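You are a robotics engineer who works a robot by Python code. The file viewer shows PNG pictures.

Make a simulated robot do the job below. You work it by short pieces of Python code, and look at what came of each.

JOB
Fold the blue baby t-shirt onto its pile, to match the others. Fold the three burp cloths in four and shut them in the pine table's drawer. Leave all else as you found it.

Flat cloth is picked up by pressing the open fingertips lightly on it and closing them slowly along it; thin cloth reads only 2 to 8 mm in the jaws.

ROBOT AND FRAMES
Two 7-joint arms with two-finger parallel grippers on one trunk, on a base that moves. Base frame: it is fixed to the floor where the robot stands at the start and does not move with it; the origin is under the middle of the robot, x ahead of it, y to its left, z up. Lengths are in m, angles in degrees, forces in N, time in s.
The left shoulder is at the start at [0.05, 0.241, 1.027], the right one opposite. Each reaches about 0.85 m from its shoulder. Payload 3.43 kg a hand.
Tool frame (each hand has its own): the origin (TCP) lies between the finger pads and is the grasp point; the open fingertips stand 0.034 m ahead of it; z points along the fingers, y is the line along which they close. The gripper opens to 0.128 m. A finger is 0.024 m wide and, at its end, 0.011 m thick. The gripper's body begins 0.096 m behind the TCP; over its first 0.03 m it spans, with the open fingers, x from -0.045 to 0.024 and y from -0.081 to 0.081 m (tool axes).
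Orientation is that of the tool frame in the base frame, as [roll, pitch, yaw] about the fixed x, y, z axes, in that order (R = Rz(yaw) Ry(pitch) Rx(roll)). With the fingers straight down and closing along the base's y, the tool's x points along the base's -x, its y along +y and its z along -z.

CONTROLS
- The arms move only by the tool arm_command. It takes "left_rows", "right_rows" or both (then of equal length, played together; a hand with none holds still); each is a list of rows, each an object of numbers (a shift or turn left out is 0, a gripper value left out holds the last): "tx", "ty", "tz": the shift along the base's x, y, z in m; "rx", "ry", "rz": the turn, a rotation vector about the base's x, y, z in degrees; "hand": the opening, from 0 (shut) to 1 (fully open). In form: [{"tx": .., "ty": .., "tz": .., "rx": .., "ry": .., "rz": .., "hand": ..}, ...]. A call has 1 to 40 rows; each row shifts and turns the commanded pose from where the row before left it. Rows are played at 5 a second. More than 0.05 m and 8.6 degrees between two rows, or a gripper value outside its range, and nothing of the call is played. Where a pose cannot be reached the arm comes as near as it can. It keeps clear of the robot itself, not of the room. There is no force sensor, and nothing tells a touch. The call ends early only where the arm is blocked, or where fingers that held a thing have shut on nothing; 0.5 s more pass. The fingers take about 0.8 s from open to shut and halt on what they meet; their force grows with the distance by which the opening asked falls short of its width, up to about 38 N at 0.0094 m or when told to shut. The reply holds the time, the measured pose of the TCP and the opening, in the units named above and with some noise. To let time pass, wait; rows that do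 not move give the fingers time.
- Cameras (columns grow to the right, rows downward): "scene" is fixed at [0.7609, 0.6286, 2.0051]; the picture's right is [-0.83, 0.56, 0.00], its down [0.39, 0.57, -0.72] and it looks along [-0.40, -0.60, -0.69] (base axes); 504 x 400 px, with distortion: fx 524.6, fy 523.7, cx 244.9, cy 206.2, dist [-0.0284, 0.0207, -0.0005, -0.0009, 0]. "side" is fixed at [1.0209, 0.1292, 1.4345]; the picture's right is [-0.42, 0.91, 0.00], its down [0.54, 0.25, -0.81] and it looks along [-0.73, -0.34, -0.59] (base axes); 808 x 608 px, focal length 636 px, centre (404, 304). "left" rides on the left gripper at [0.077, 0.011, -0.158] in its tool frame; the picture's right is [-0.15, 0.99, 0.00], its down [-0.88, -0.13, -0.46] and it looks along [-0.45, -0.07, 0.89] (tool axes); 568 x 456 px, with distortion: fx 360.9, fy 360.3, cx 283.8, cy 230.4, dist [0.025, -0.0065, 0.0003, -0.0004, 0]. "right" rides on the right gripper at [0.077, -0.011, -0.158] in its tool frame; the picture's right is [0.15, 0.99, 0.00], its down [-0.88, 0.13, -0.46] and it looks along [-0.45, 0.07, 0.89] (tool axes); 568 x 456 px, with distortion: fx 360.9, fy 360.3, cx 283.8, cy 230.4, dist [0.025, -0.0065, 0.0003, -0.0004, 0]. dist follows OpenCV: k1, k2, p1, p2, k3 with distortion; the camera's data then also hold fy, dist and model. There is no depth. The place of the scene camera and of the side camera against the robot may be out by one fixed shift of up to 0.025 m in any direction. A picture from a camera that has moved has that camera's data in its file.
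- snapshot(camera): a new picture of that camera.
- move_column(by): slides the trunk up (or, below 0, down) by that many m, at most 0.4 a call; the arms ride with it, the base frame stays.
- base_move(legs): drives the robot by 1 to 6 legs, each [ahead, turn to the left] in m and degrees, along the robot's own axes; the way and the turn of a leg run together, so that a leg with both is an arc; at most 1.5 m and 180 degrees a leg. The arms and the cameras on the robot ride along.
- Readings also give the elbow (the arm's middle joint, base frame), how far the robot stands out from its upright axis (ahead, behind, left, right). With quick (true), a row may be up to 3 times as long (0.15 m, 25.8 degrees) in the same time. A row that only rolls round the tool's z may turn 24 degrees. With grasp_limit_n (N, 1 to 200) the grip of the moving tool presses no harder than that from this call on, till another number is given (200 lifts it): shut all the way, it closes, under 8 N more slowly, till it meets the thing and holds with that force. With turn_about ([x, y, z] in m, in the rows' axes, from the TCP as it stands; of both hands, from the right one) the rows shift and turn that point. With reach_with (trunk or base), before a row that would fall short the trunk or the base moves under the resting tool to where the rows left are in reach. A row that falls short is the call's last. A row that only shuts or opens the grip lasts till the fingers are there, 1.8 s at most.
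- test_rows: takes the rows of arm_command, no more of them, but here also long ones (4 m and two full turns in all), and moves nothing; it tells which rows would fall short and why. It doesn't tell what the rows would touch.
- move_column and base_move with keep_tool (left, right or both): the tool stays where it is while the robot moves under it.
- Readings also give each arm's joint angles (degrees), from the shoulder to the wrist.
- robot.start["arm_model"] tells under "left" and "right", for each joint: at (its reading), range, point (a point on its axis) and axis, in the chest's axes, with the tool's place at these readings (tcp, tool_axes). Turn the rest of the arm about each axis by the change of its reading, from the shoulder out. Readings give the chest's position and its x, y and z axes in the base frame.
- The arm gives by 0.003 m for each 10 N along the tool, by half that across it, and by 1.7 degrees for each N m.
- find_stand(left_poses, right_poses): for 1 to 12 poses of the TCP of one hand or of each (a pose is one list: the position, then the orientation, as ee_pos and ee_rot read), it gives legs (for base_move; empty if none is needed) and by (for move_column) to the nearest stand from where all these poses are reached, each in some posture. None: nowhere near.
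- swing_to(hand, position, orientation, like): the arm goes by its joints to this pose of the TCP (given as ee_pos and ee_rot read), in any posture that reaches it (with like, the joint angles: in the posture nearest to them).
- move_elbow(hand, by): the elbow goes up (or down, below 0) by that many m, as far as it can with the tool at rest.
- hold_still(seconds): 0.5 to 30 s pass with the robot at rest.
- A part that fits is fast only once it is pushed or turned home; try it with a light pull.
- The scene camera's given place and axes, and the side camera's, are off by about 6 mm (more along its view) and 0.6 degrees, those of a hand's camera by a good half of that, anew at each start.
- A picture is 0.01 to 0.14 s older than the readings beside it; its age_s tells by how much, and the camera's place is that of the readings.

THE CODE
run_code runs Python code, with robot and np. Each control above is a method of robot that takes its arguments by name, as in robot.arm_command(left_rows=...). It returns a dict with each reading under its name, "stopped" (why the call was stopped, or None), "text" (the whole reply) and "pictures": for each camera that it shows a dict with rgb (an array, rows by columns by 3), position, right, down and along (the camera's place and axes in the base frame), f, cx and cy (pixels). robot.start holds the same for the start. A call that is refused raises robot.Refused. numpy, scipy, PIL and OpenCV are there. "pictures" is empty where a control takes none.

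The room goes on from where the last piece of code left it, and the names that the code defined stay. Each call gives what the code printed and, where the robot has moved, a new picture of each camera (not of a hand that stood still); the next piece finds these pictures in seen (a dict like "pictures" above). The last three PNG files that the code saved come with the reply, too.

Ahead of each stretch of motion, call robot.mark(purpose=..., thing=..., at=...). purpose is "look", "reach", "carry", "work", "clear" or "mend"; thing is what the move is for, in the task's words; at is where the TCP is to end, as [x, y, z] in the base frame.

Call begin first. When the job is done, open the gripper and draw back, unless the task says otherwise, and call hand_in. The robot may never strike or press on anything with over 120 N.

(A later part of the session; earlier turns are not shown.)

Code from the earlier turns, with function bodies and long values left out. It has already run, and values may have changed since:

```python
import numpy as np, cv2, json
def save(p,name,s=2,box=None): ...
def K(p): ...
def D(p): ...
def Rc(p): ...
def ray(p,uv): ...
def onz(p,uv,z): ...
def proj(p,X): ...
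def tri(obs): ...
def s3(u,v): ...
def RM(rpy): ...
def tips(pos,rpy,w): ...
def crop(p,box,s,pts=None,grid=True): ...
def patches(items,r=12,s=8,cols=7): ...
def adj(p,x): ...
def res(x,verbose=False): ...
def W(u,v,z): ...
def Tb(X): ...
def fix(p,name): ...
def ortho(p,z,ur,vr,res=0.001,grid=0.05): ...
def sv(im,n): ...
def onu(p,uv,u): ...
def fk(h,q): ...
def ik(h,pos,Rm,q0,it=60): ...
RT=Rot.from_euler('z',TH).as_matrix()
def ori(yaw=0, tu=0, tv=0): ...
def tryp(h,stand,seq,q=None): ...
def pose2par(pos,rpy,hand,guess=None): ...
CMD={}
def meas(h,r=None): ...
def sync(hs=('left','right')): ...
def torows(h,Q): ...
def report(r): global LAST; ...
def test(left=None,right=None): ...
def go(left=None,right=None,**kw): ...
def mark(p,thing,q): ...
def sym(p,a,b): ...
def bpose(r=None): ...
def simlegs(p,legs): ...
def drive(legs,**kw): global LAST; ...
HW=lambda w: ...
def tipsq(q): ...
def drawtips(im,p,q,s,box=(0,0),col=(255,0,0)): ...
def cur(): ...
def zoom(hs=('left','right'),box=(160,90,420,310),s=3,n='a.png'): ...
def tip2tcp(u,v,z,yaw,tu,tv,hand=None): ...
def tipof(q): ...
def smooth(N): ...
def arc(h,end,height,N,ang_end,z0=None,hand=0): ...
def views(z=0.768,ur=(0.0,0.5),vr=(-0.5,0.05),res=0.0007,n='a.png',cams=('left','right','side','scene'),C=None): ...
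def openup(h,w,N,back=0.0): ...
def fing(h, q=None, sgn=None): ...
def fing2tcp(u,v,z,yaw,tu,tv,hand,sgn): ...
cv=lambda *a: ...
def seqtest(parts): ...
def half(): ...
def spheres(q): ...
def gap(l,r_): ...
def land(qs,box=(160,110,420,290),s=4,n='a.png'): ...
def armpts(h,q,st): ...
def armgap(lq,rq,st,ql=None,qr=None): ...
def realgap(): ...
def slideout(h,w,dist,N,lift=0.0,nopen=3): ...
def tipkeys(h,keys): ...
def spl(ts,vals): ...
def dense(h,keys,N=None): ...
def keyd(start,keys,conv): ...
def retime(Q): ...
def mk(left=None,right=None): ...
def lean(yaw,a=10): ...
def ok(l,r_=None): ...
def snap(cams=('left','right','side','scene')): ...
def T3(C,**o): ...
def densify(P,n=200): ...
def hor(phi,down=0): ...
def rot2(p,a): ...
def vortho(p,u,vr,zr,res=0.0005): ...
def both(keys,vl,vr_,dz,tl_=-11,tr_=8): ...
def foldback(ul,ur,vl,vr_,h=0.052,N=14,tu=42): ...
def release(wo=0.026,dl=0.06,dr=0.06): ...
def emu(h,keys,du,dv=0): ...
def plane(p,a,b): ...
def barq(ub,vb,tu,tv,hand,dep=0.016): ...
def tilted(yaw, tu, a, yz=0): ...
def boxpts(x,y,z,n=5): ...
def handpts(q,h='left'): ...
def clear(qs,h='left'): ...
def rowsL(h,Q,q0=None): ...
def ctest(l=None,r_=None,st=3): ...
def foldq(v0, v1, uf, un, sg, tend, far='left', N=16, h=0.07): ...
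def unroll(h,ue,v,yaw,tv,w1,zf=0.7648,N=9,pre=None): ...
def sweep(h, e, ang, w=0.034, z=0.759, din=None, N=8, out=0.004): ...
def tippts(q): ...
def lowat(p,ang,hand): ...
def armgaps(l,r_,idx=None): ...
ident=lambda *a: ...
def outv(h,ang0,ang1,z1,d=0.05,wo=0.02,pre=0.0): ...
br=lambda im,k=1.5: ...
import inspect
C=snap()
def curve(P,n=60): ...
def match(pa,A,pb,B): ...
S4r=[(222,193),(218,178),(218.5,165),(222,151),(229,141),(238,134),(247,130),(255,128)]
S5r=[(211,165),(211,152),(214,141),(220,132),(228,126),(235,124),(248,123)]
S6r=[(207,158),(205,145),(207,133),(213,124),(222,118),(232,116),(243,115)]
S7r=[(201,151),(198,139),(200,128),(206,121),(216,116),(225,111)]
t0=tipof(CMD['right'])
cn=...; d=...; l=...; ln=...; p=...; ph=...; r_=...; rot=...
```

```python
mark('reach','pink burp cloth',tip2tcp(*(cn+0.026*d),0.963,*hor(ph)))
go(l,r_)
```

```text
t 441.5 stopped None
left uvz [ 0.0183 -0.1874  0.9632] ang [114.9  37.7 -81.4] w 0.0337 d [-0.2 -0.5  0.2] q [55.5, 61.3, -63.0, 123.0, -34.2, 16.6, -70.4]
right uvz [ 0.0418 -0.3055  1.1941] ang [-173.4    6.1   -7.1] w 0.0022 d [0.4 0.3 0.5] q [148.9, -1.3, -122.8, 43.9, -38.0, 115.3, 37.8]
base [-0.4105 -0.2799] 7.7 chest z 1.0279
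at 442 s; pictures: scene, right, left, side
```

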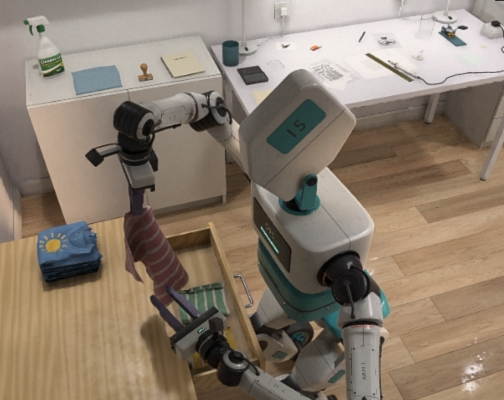

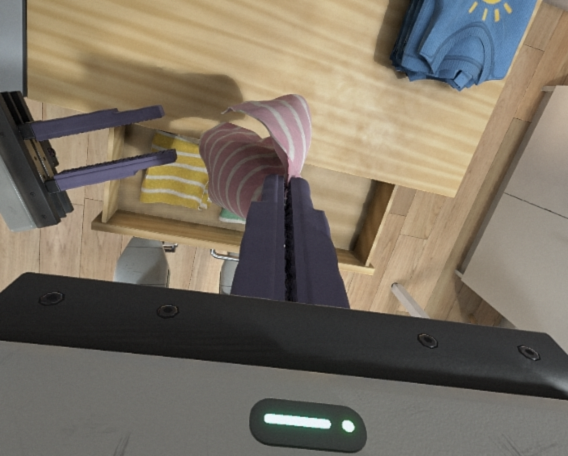

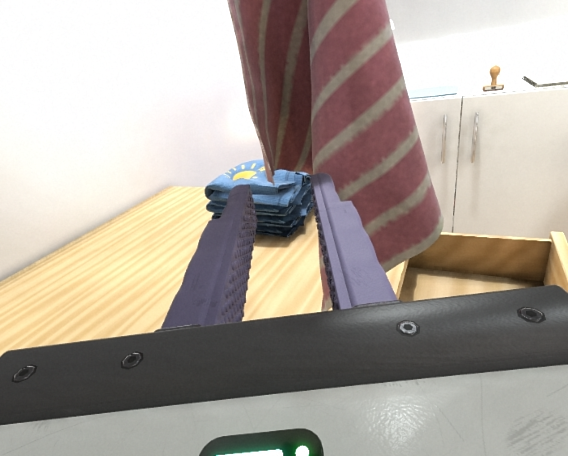

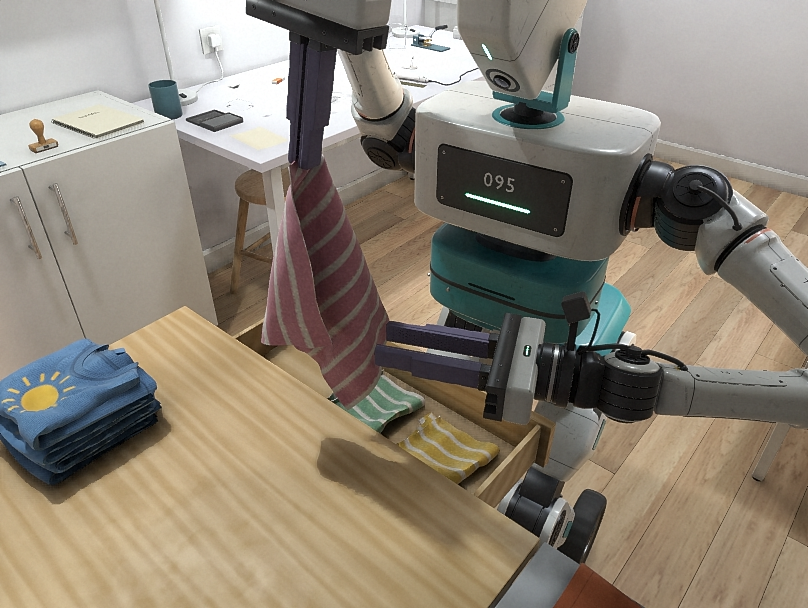

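```python
C=snap()
sv(br(crop(C['side'],(270,130,450,400),3),1.4),'a.png')
sv(br(crop(C['right'],(170,50,350,240),5),1.3),'b.png')
sv(br(crop(C['left'],(150,0,420,300),3),1.3),'c.png')
```

```text
at 443 s; pictures: a.png, b.png, c.png
```

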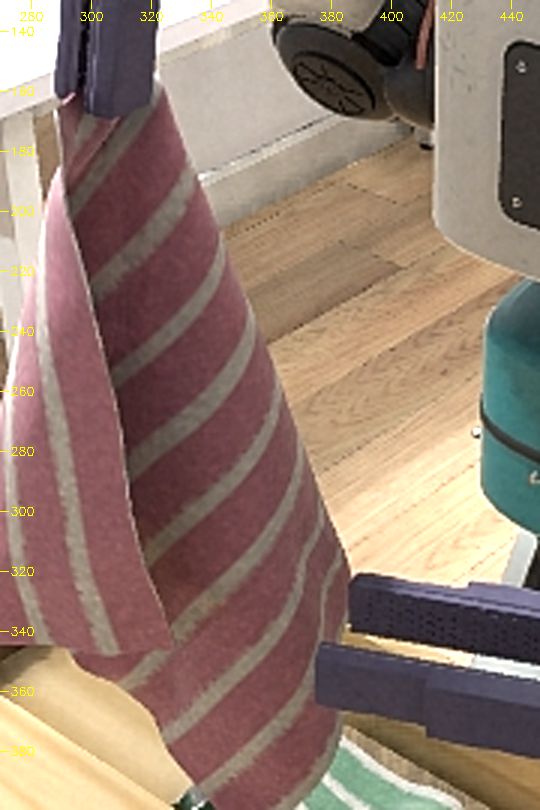

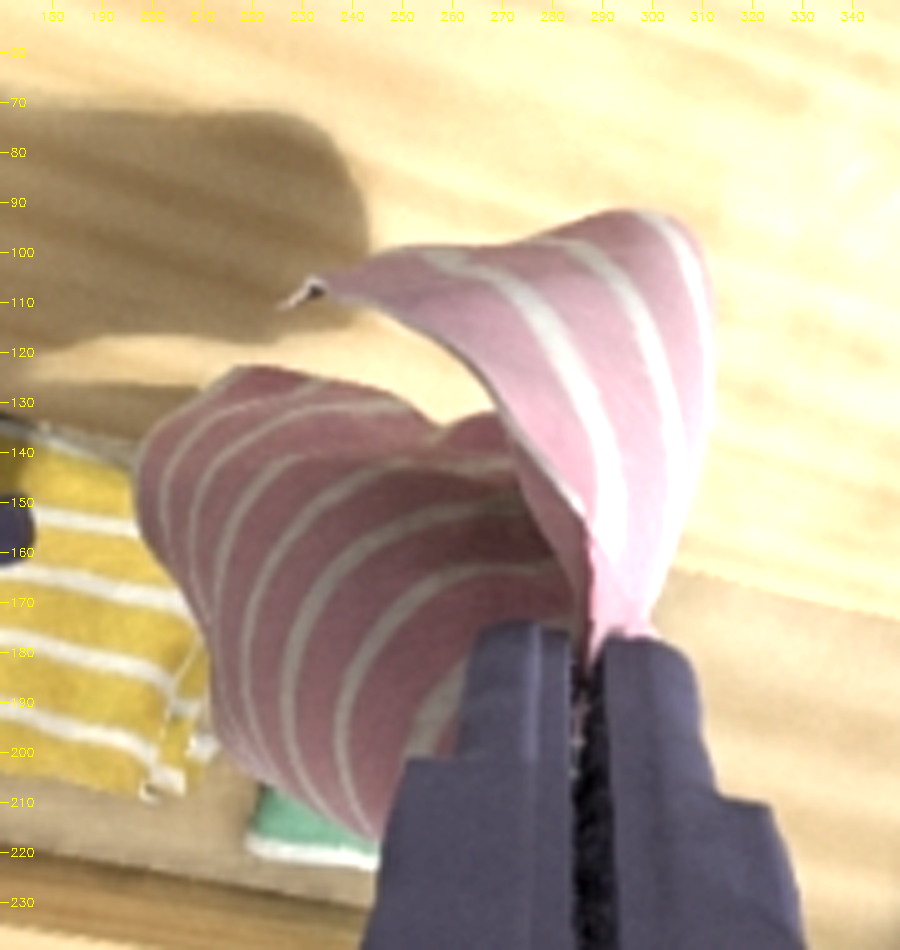

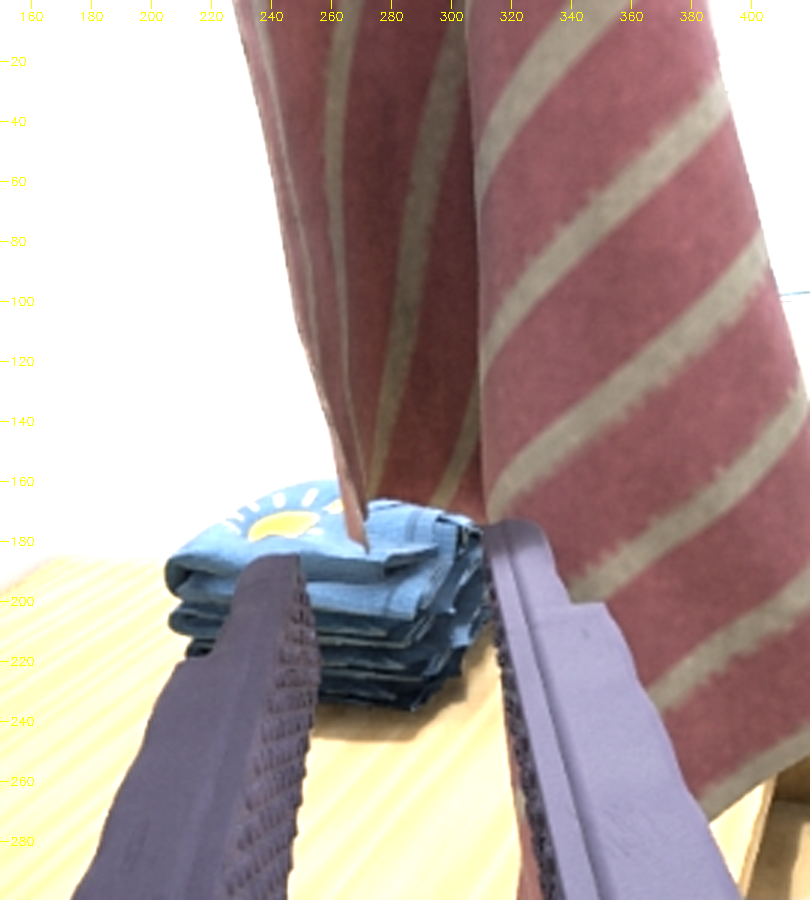

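```python
print(T3(C,right=(226,111),side=(327,345.5),left=(272,184)))
print(T3(C,right=(256,100),side=(306,347)))
print(T3(C,right=(226,111),left=(272,184)))
C2=snap();sv(np.hstack([br(crop(c['left'],(220,100,340,220),4),1.3) for c in(C,C2)]),'c.png')
print(tipof(CMD['left']),tipof(CMD['right']))
```

```text
(array([ 0.0683, -0.2718,  0.9506]), [0.0017, 0.001, 0.0009])
(array([ 0.0827, -0.2991,  0.9416]), [0.0031, 0.0031])
(array([ 0.0676, -0.2713,  0.9513]), [0.0011, 0.0011])
[ 0.0328 -0.2177  0.963 ] [ 0.045 -0.31   1.16 ]
at 443 s; pictures: c.png
```

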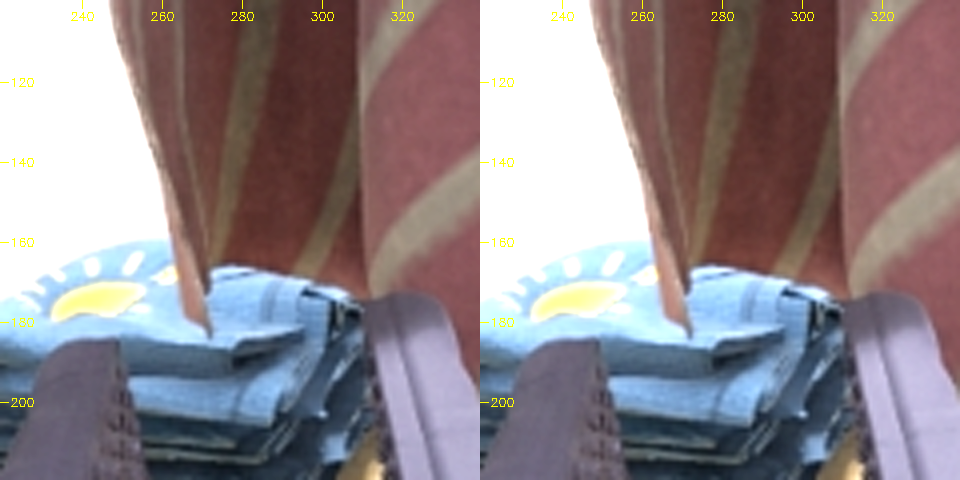

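```python
cn=np.array([0.068,-0.2715]);nrm=np.array([-d[1],d[0]])
p1=cn-0.012*d+0.004*nrm;p2=cn+0.027*d+0.003*nrm
a=tipkeys('left',[(4,*p1,0.966,*hor(ph),HW(0.027)),(8,*p2,0.966,*hor(ph),HW(0.025))])
s_=[tip2tcp(*p2,0.966,*hor(ph),HW(0.025)*(1-k/4)) for k in range(1,5)]
l=np.vstack([a,s_,s_[-1]])
if ok(l,None):
    mark('reach','pink burp cloth',l[-1]);go(l,None)
    C=snap();sv(np.hstack([br(crop(C['side'],(260,280,400,400),4),1.4),br(crop(C['left'],(210,110,350,230),4),1.3)]),'a.png')
```

```text
every row is in reach
t 446.1 stopped None
left uvz [ 0.0679 -0.2643  0.9661] ang [115.1  38.2 -81.4] w 0.002 d [ 0.1 -0.4  0.1] q [70.7, 45.3, -78.5, 113.6, -41.4, 6.8, -61.8]
right uvz [ 0.0419 -0.3056  1.194 ] ang [-173.4    6.1   -7.1] w 0.0022 d [0.5 0.2 0.4] q [148.9, -1.3, -122.8, 43.9, -38.0, 115.3, 37.8]
base [-0.4105 -0.2799] 7.7 chest z 1.0279
at 446 s; pictures: scene, left, side, a.png
```

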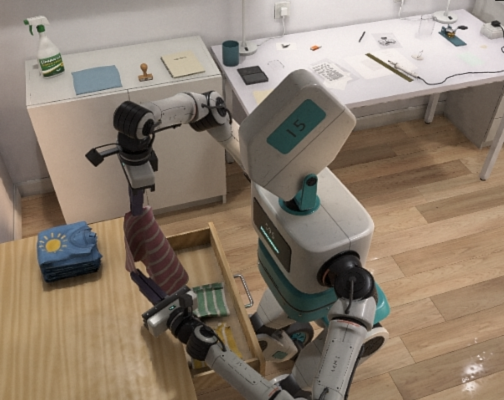

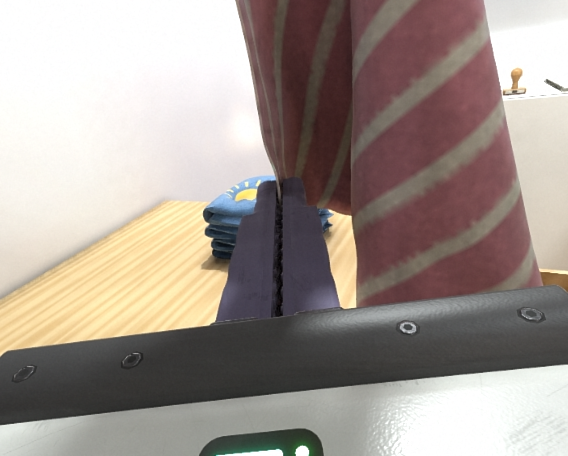

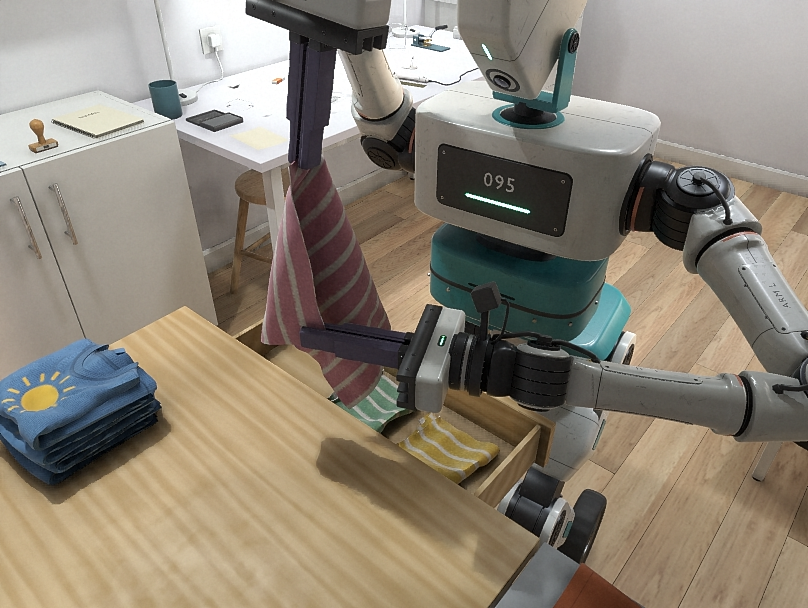

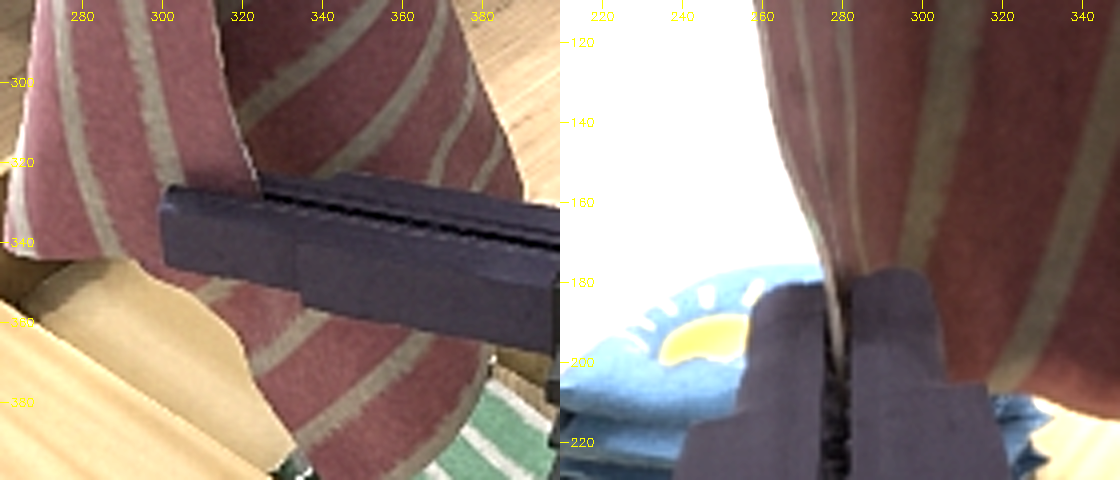

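```python
tl0=tipof(CMD['left']);tr0=tipof(CMD['right']);print(tl0,tr0,np.linalg.norm(tl0-tr0))
r_=tipkeys('right',[(8,0.035,-0.325,1.15,-148,4,-2,0),(16,0.015,-0.346,1.11,-115,2,4,0),(24,0.0,-0.357,1.07,-90,0,8,0)])
l=tipkeys('left',[(8,0.052,-0.225,0.985,108,24,-60,0),(16,0.02,-0.168,1.025,98,10,-34,0),(24,0.0,-0.154,1.07,90,0,-11,0)])
print([round(float(np.linalg.norm(tipof(a)-tipof(b))),3) for a,b in zip(l,r_)])
print(ok(l,r_),armgaps(l,r_))
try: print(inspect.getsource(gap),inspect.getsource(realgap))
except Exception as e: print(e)
```

```text
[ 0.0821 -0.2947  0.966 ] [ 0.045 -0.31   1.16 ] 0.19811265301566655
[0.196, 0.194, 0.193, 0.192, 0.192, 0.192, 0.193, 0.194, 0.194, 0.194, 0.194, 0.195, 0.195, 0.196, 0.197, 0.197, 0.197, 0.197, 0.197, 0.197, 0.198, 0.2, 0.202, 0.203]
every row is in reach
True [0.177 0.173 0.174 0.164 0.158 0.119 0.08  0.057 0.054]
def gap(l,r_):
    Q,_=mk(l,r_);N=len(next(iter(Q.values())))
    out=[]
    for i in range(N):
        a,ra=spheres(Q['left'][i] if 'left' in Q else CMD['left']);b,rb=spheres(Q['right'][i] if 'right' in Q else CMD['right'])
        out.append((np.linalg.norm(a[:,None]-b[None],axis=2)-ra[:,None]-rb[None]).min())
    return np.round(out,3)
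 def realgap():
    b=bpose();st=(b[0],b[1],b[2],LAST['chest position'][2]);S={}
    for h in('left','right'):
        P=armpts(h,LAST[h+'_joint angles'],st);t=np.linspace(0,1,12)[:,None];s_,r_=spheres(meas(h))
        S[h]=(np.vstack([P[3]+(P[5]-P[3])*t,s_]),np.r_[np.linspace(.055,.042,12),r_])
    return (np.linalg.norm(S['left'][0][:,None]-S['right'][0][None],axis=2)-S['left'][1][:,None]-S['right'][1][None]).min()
at 446 s; pictures: scene, side
```

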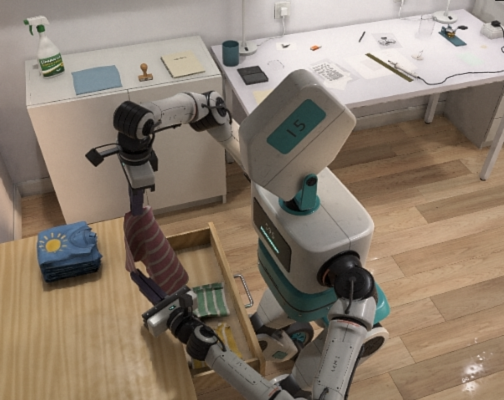

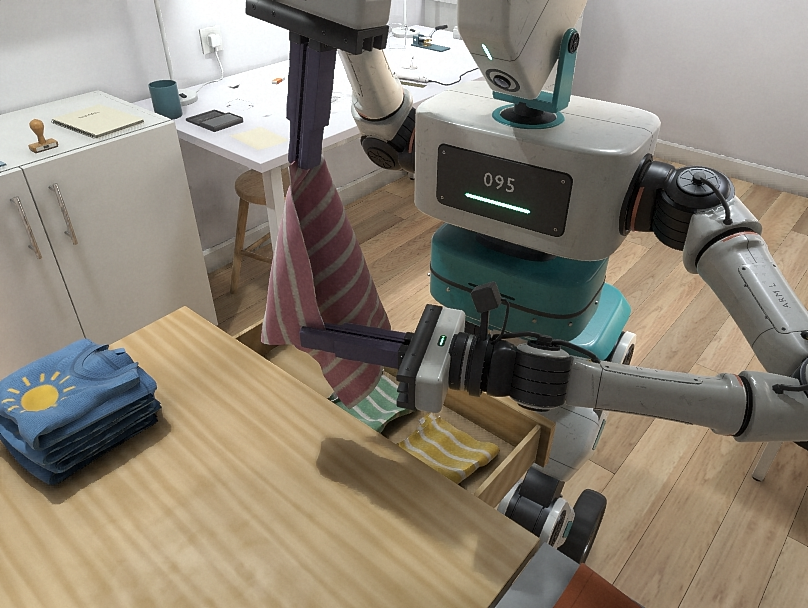

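```python
mark('work','pink burp cloth',l[-1]);go(l,r_)
```

```text
t 451.2 stopped None
left uvz [-0.0003 -0.1486  1.103 ] ang [ 89.8   0.1 -11.1] w 0.002 d [-0.3 -1.1 -0.4] q [138.3, 23.0, -105.2, 76.6, -40.4, 97.2, -43.0]
right uvz [ 0.0004 -0.3609  1.1044] ang [-89.9   0.1   7.9] w 0.0022 d [0.4 0.8 0.7] q [142.0, 32.1, -104.4, 87.0, -43.5, 99.5, -25.9]
base [-0.4105 -0.2799] 7.7 chest z 1.0273
at 451 s; pictures: scene, right, left, side
```

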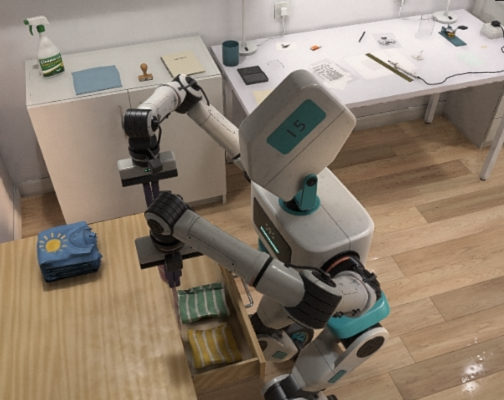

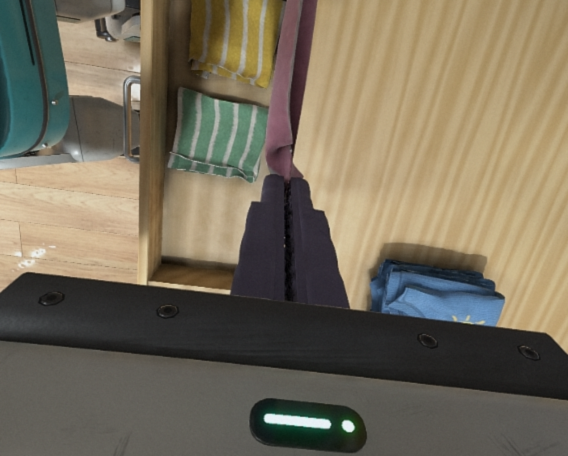

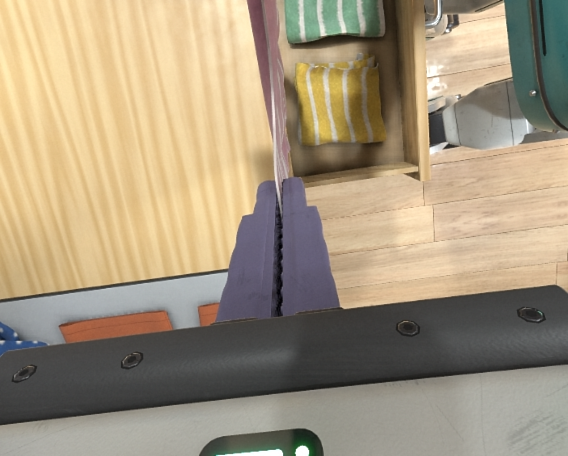

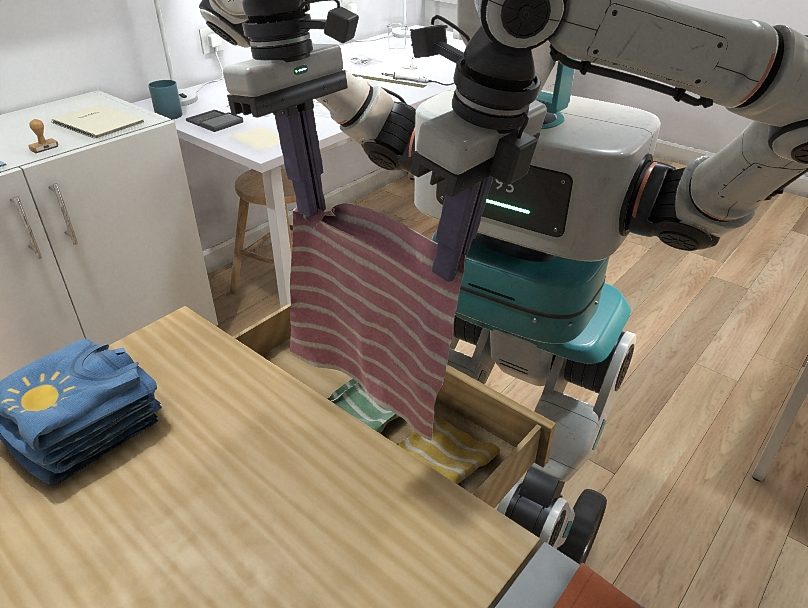

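```python
C=snap();sv(br(vortho(C['side'],0.003,(-0.45,-0.07),(0.72,1.12)),1.3),'a.png')
sv(np.hstack([C['left']['rgb'],C['right']['rgb']]),'b.png')
```

```text
at 452 s; pictures: a.png, b.png
```

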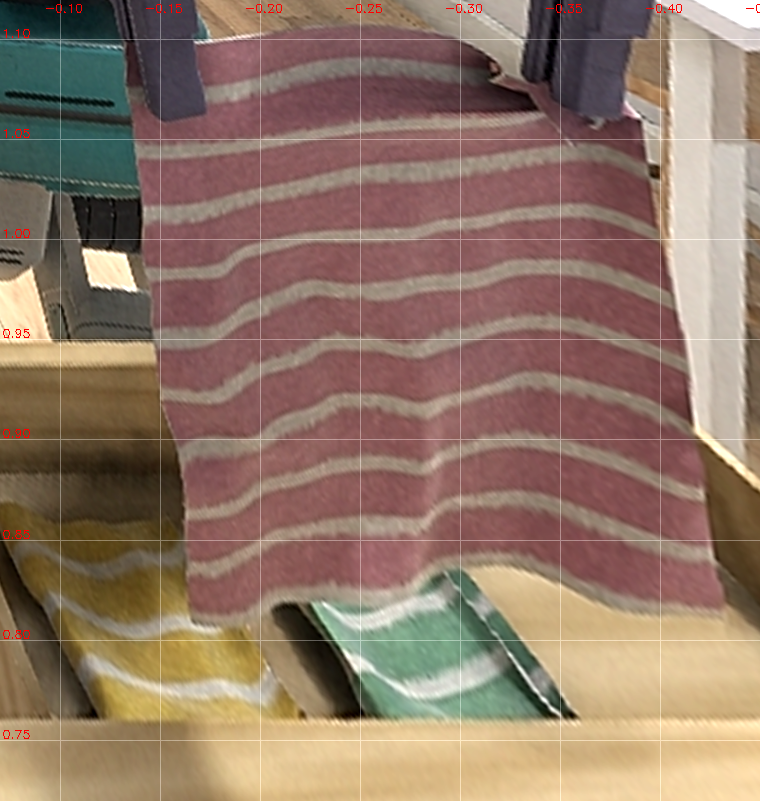

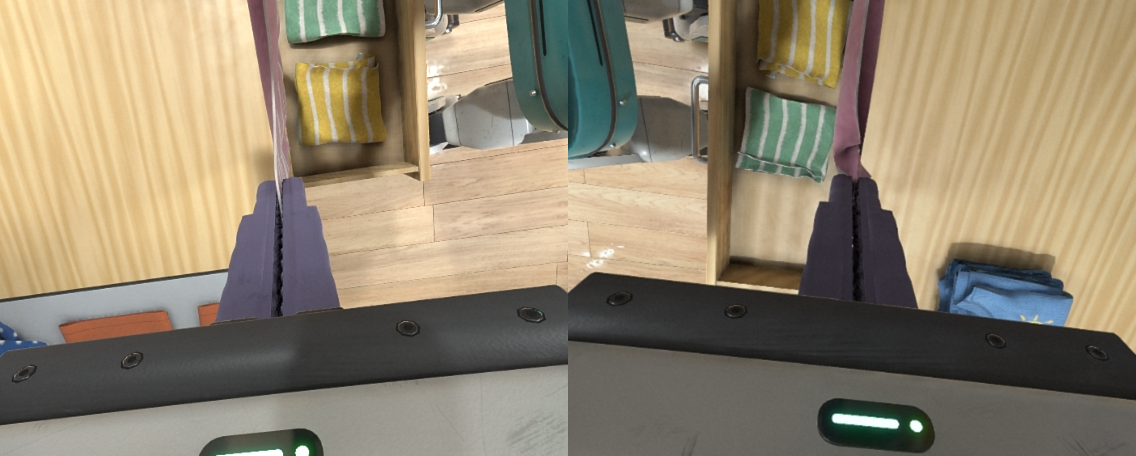

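```python
SP0=C
sv(np.hstack([br(crop(C['side'],(280,180,380,260),7),1.5),br(crop(C['right'],(245,110,335,190),7),1.4)]),'a.png')
sv(br(crop(C['scene'],(130,170,210,300),7),1.5),'b.png')
print(Tb(C['side']['position']))
for uv in((432,439),(289,349)):
    o,dd=ray(C['side'],uv);o=Tb(o);dd=RT.T@dd
    print([(o+dd*(u-o[0])/dd[0]).round(3) for u in(-0.01,0,0.01,0.02)])
```

```text
[0.4507 0.1663 1.4263]
[array([-0.01 , -0.172,  0.796]), array([ 0.   , -0.165,  0.81 ]), array([ 0.01 , -0.158,  0.823]), array([ 0.02 , -0.15 ,  0.837])]
[array([-0.01 , -0.452,  0.797]), array([ 0.   , -0.438,  0.811]), array([ 0.01 , -0.425,  0.824]), array([ 0.02 , -0.411,  0.838])]
at 452 s; pictures: a.png, b.png
```

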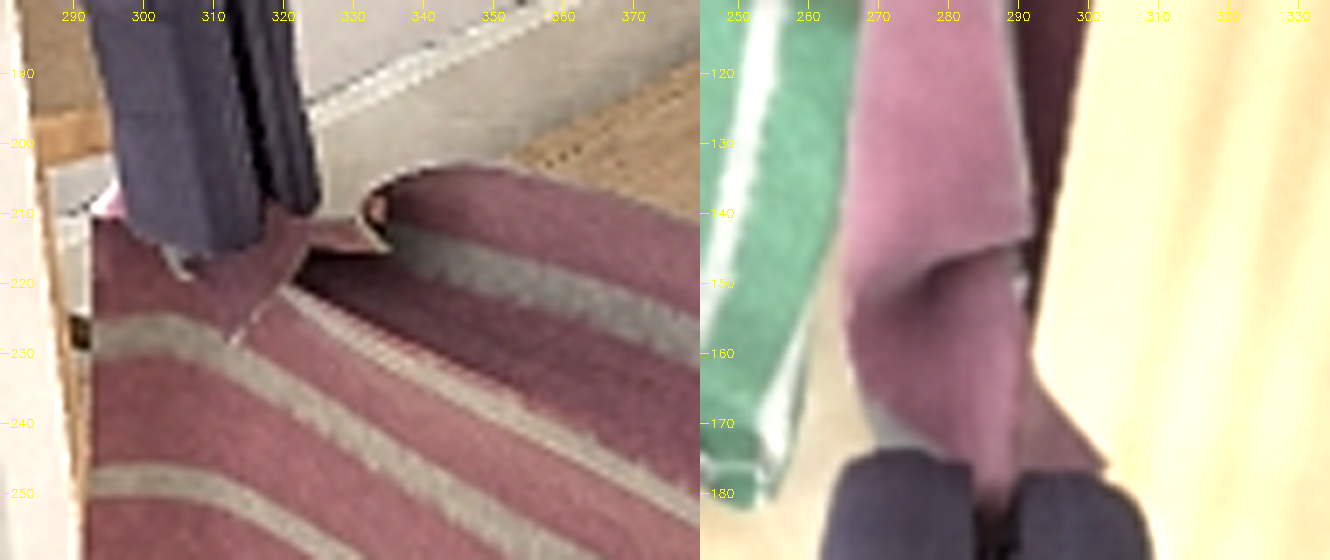

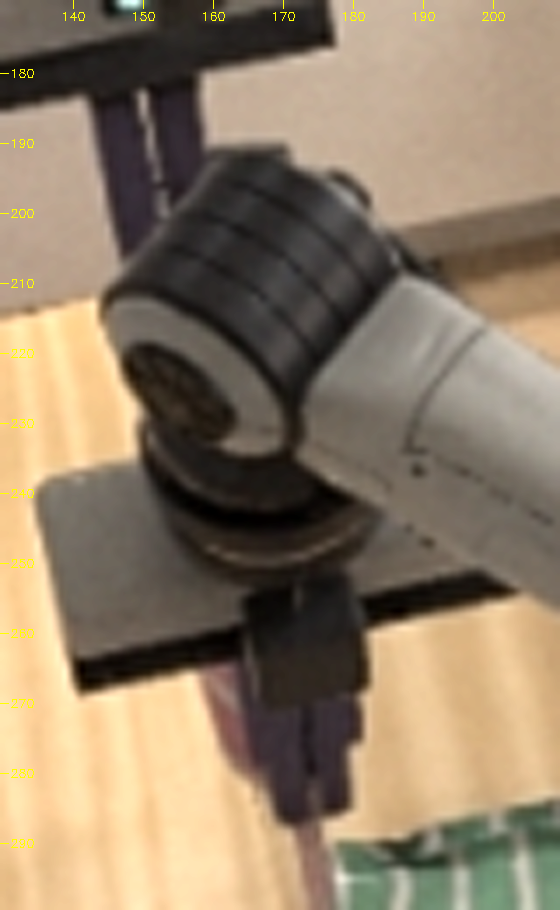

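```python
vl,vr_=-0.146,-0.362
l,r_=both([(3,-0.028,1.04,0,0,1),(6,-0.02,1.003,0,0,1),(10,0.045,0.974,2,0.3,0.9),(14,0.125,0.928,8,0.6,0.8),(18,0.195,0.872,15,0.8,0.6),(23,0.262,0.82,22,0.9,0.4)],vl,vr_,-0.015)
print(armgaps(l,r_),clear(l,'left'),clear(r_,'right'))
if ok(l,r_):
    mark('work','pink burp cloth',l[-1]);go(l,r_)
    C=snap();views(0.763,(-0.05,0.35),(-0.47,-0.05),0.0007,'a.png',C=C)
```

```text
[0.065 0.068 0.068 0.068 0.068 0.067 0.067 0.066 0.066] {'table': (0.054, 22), 'front': (0.305, 6), 'wl': (0.223, 22), 'wr': (0.501, 22), 'floor': (0.16, 22), 'pile': (0.317, 22)} {'table': (0.048, 22), 'front': (0.293, 6), 'wl': (0.32, 15), 'wr': (0.282, 22), 'floor': (0.151, 22), 'pile': (0.092, 22)}
every row is in reach
t 457.0 stopped None
left uvz [ 0.2479 -0.1427  0.8505] ang [ 89.8  21.8 -11.5] w 0.002 d [-1.4 -3.  -0.4] q [105.9, 10.7, -116.1, 55.0, -65.4, 56.5, -58.6]
right uvz [ 0.2358 -0.3636  0.8466] ang [-89.8  21.9   8.8] w 0.0022 d [-0.   3.   1.4] q [112.3, 28.9, -119.3, 79.8, -80.5, 56.5, -34.0]
base [-0.4105 -0.2799] 7.7 chest z 1.027
at 457 s; pictures: scene, right, left, side, a.png
```

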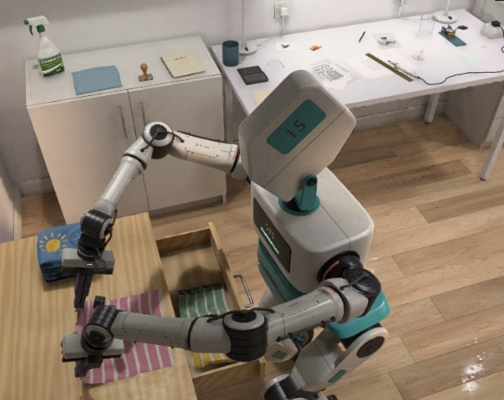

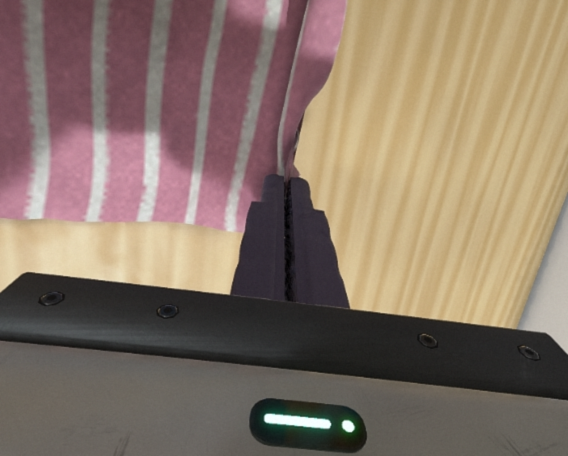

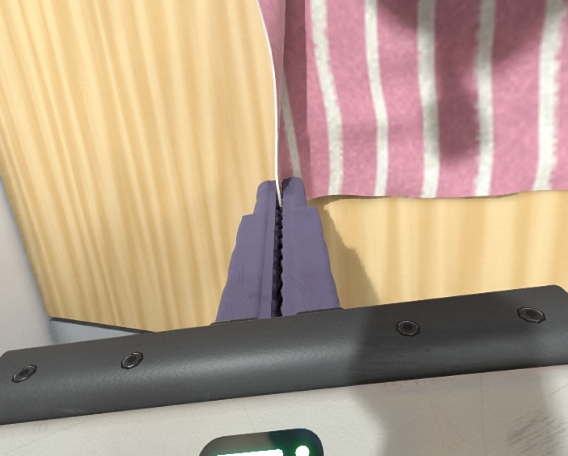

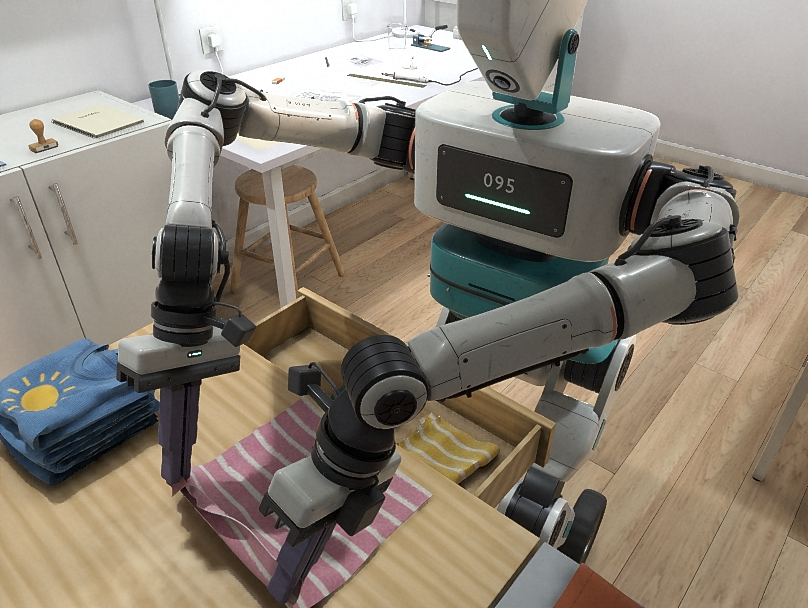

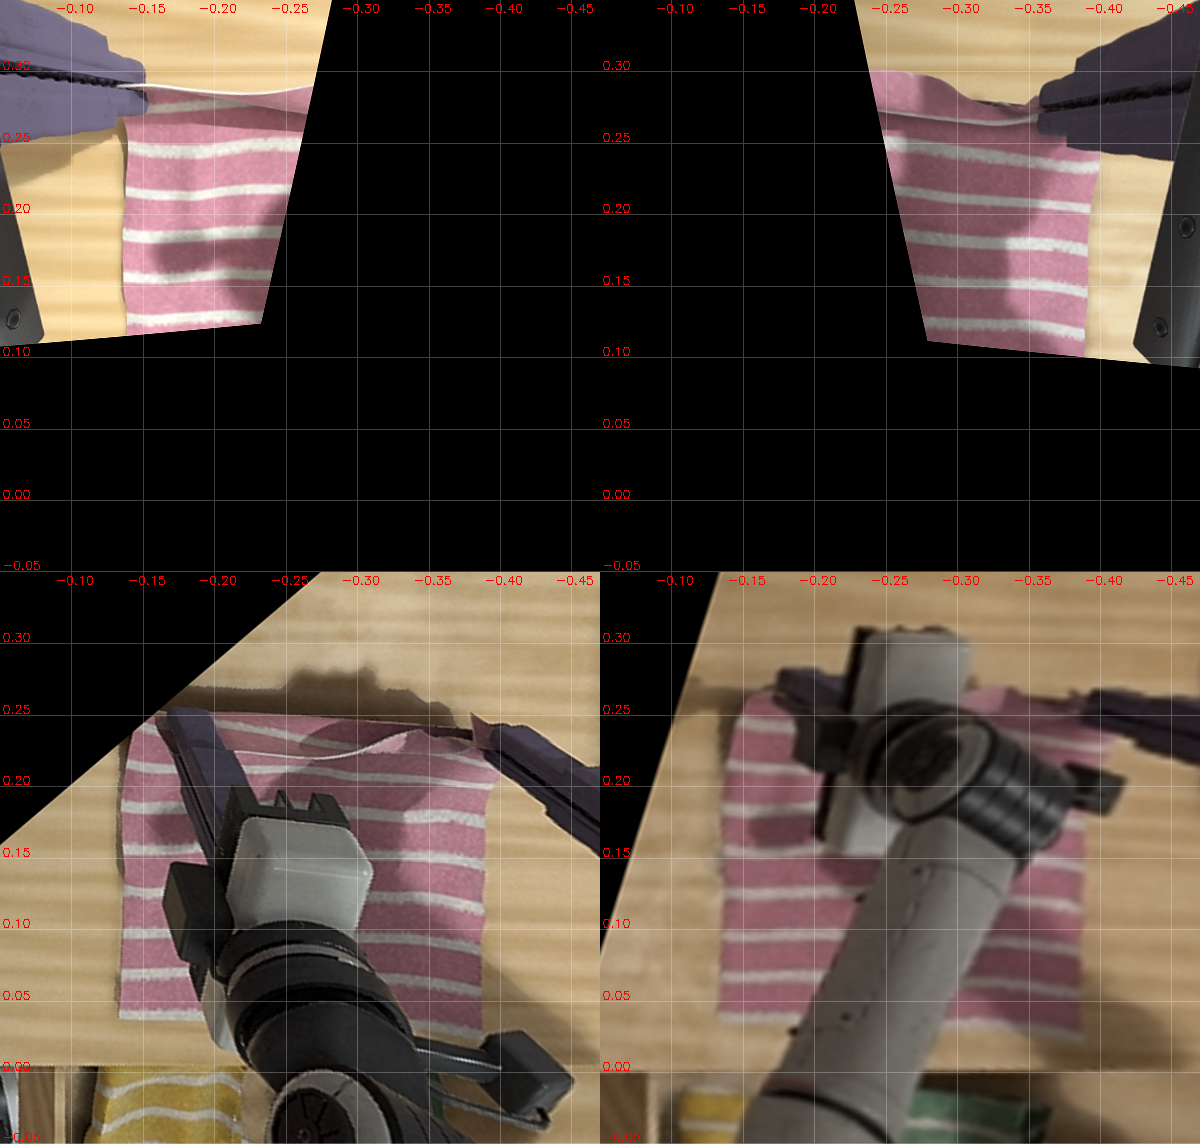

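```python
LP0=C
sv(br(crop(C['side'],(160,450,340,608),6),1.2),'a.png')
sv(np.hstack([br(crop(C['left'],(220,0,370,220),4),1.1),br(crop(C['right'],(220,0,370,220),4),1.1)]),'b.png')
```

```text
at 457 s; pictures: a.png, b.png
```

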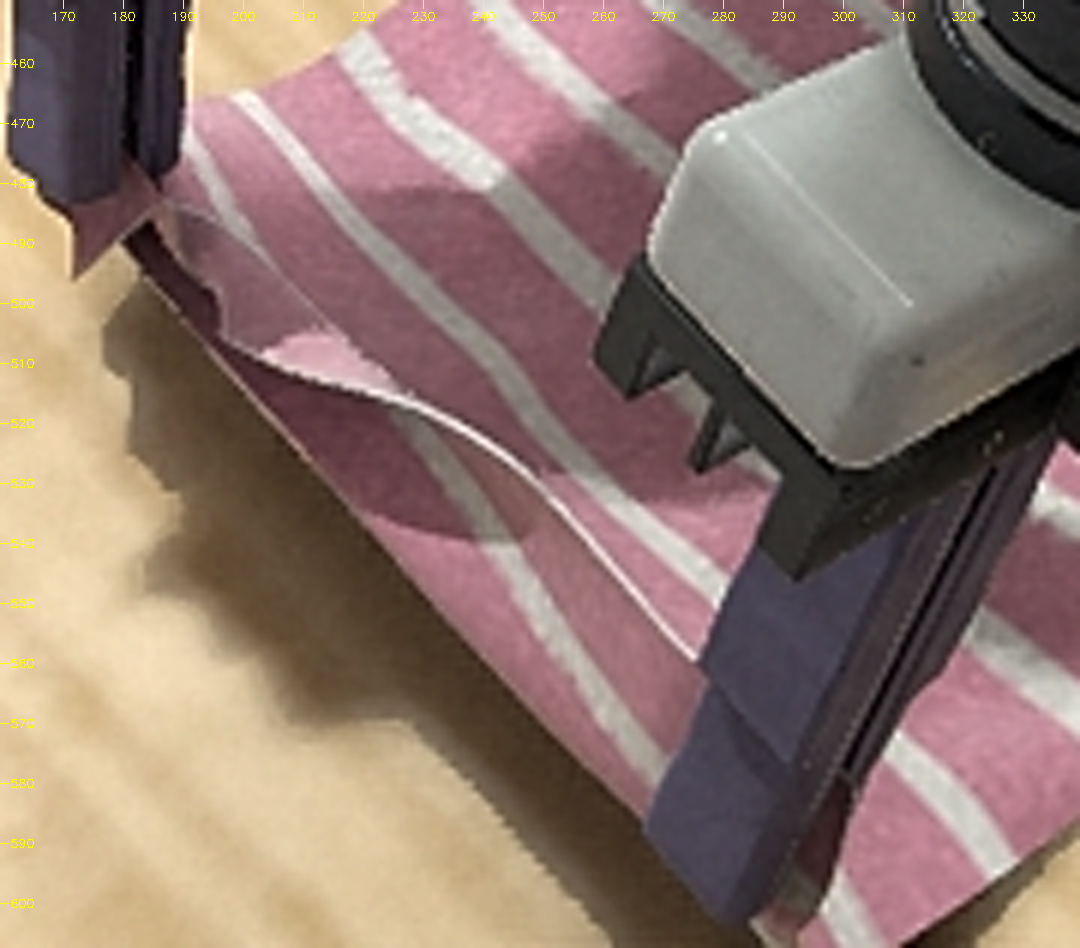

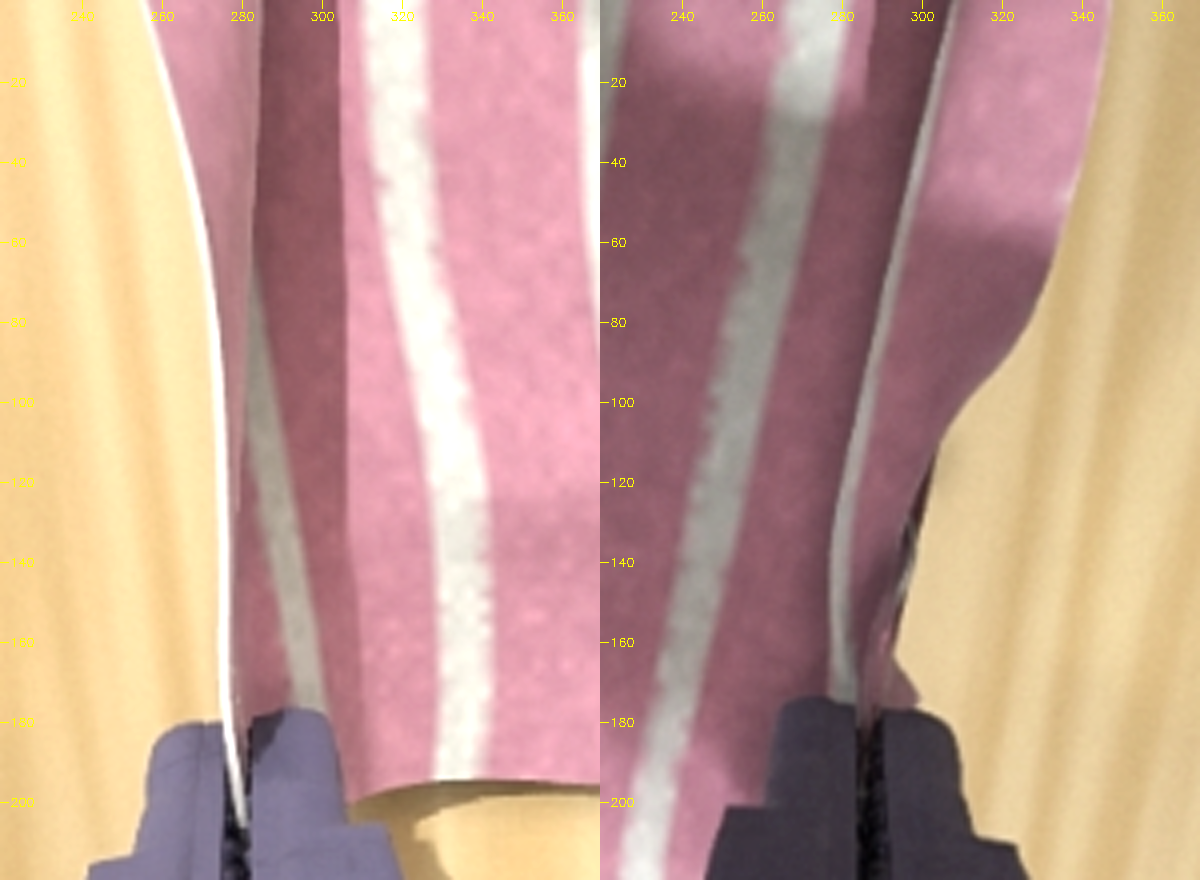

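```python
l,r_=foldback(0.077,0.076,-0.150,-0.363,0.052,15,35)
print(armgaps(l,r_),clear(l,'left'),clear(r_,'right'))
if ok(l,r_):
    mark('work','pink burp cloth',l[-1]);go(l,r_)
    C=snap();views(0.765,(-0.05,0.25),(-0.47,-0.05),0.0007,'a.png',C=C)
```

```text
[0.066 0.065 0.063 0.061 0.06  0.06 ] {'table': (0.009, 14), 'front': (0.153, 14), 'wl': (0.077, 14), 'wr': (0.436, 14), 'floor': (0.107, 14), 'pile': (0.319, 0)} {'table': (0.009, 14), 'front': (0.154, 14), 'wl': (0.252, 14), 'wr': (0.213, 14), 'floor': (0.107, 14), 'pile': (0.096, 0)}
every row is in reach
t 460.5 stopped None
left uvz [ 0.057  -0.1461  0.8052] ang [ 89.6  34.8 -11.3] w 0.002 d [-0.6 -2.1  0.9] q [117.4, 31.7, -127.0, 123.1, -123.7, 46.2, 10.2]
right uvz [ 0.0562 -0.365   0.8057] ang [-89.8  35.    8.2] w 0.0022 d [-0.4  2.5  1.2] q [118.2, 38.2, -127.0, 132.9, -126.2, 62.3, 23.6]
base [-0.4105 -0.2799] 7.7 chest z 1.0273
at 461 s; pictures: scene, right, left, side, a.png
```

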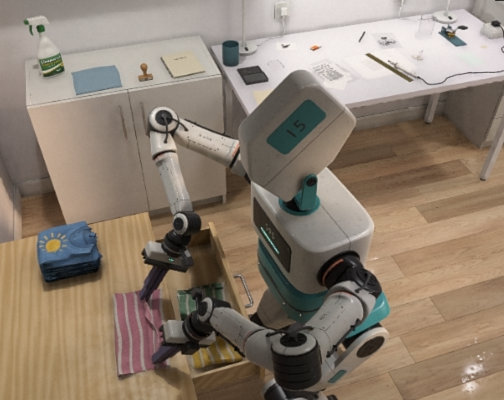

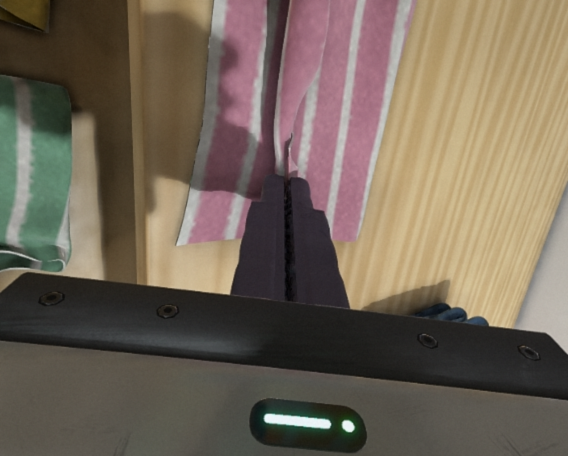

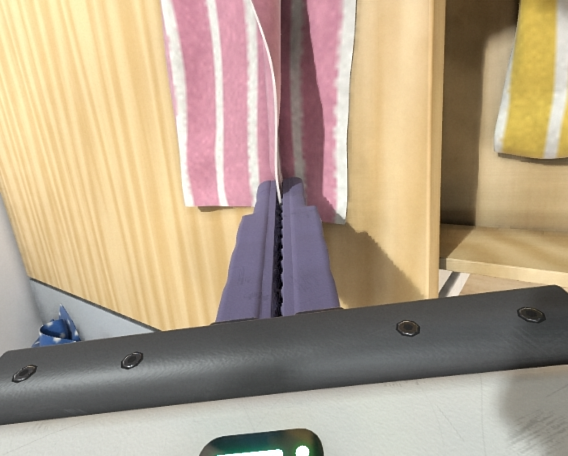

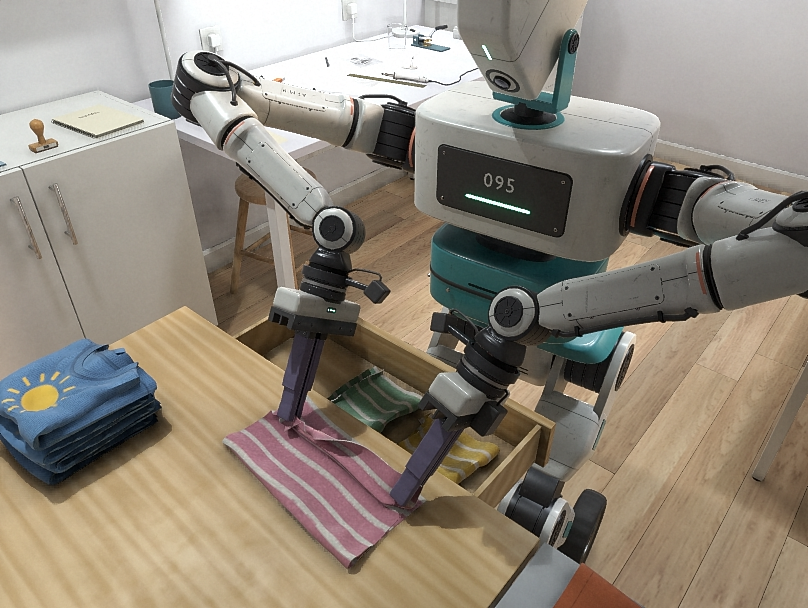

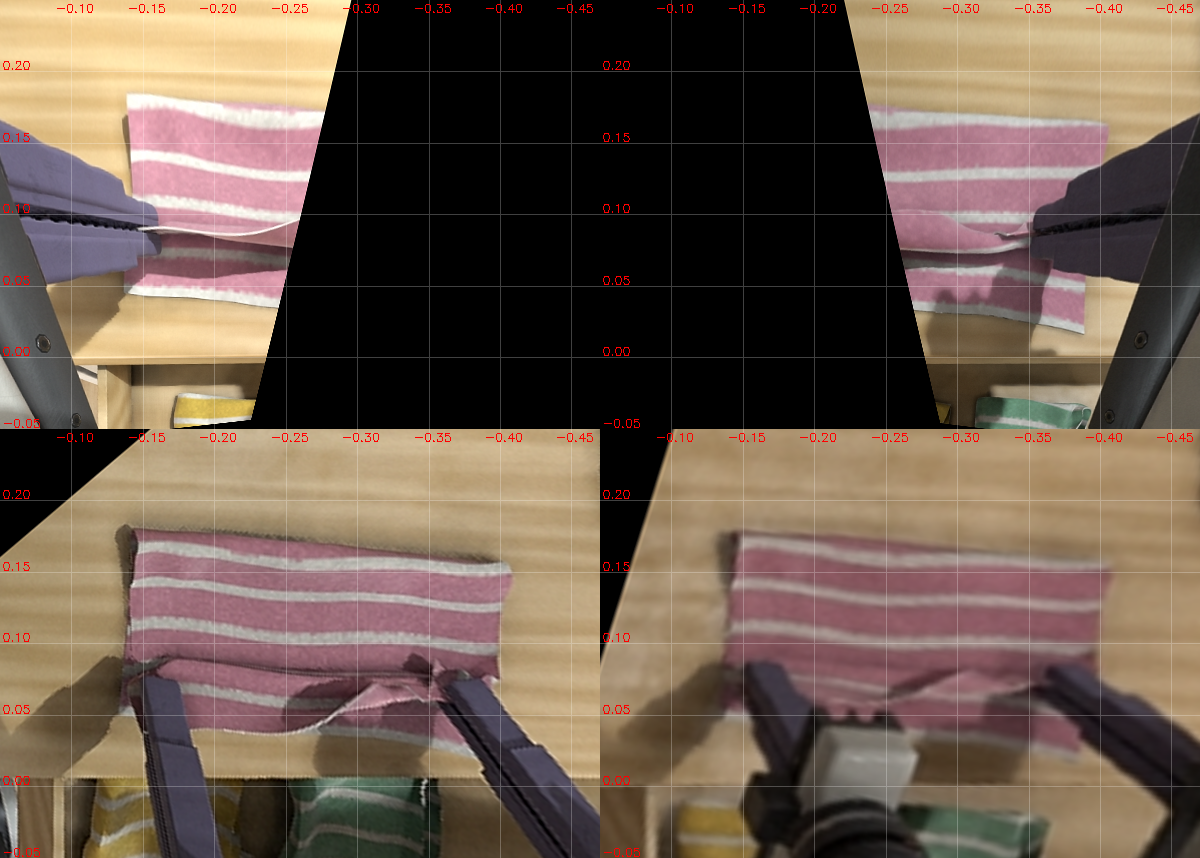

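```python
FP0=C
sv(br(crop(C['side'],(215,385,440,580),5),1.25),'a.png')
sv(np.hstack([br(crop(C['left'],(160,0,370,240),3),1.1),br(crop(C['right'],(170,0,400,260),3),1.1)[:720]]),'b.png')
```

```text
at 461 s; pictures: a.png, b.png
```

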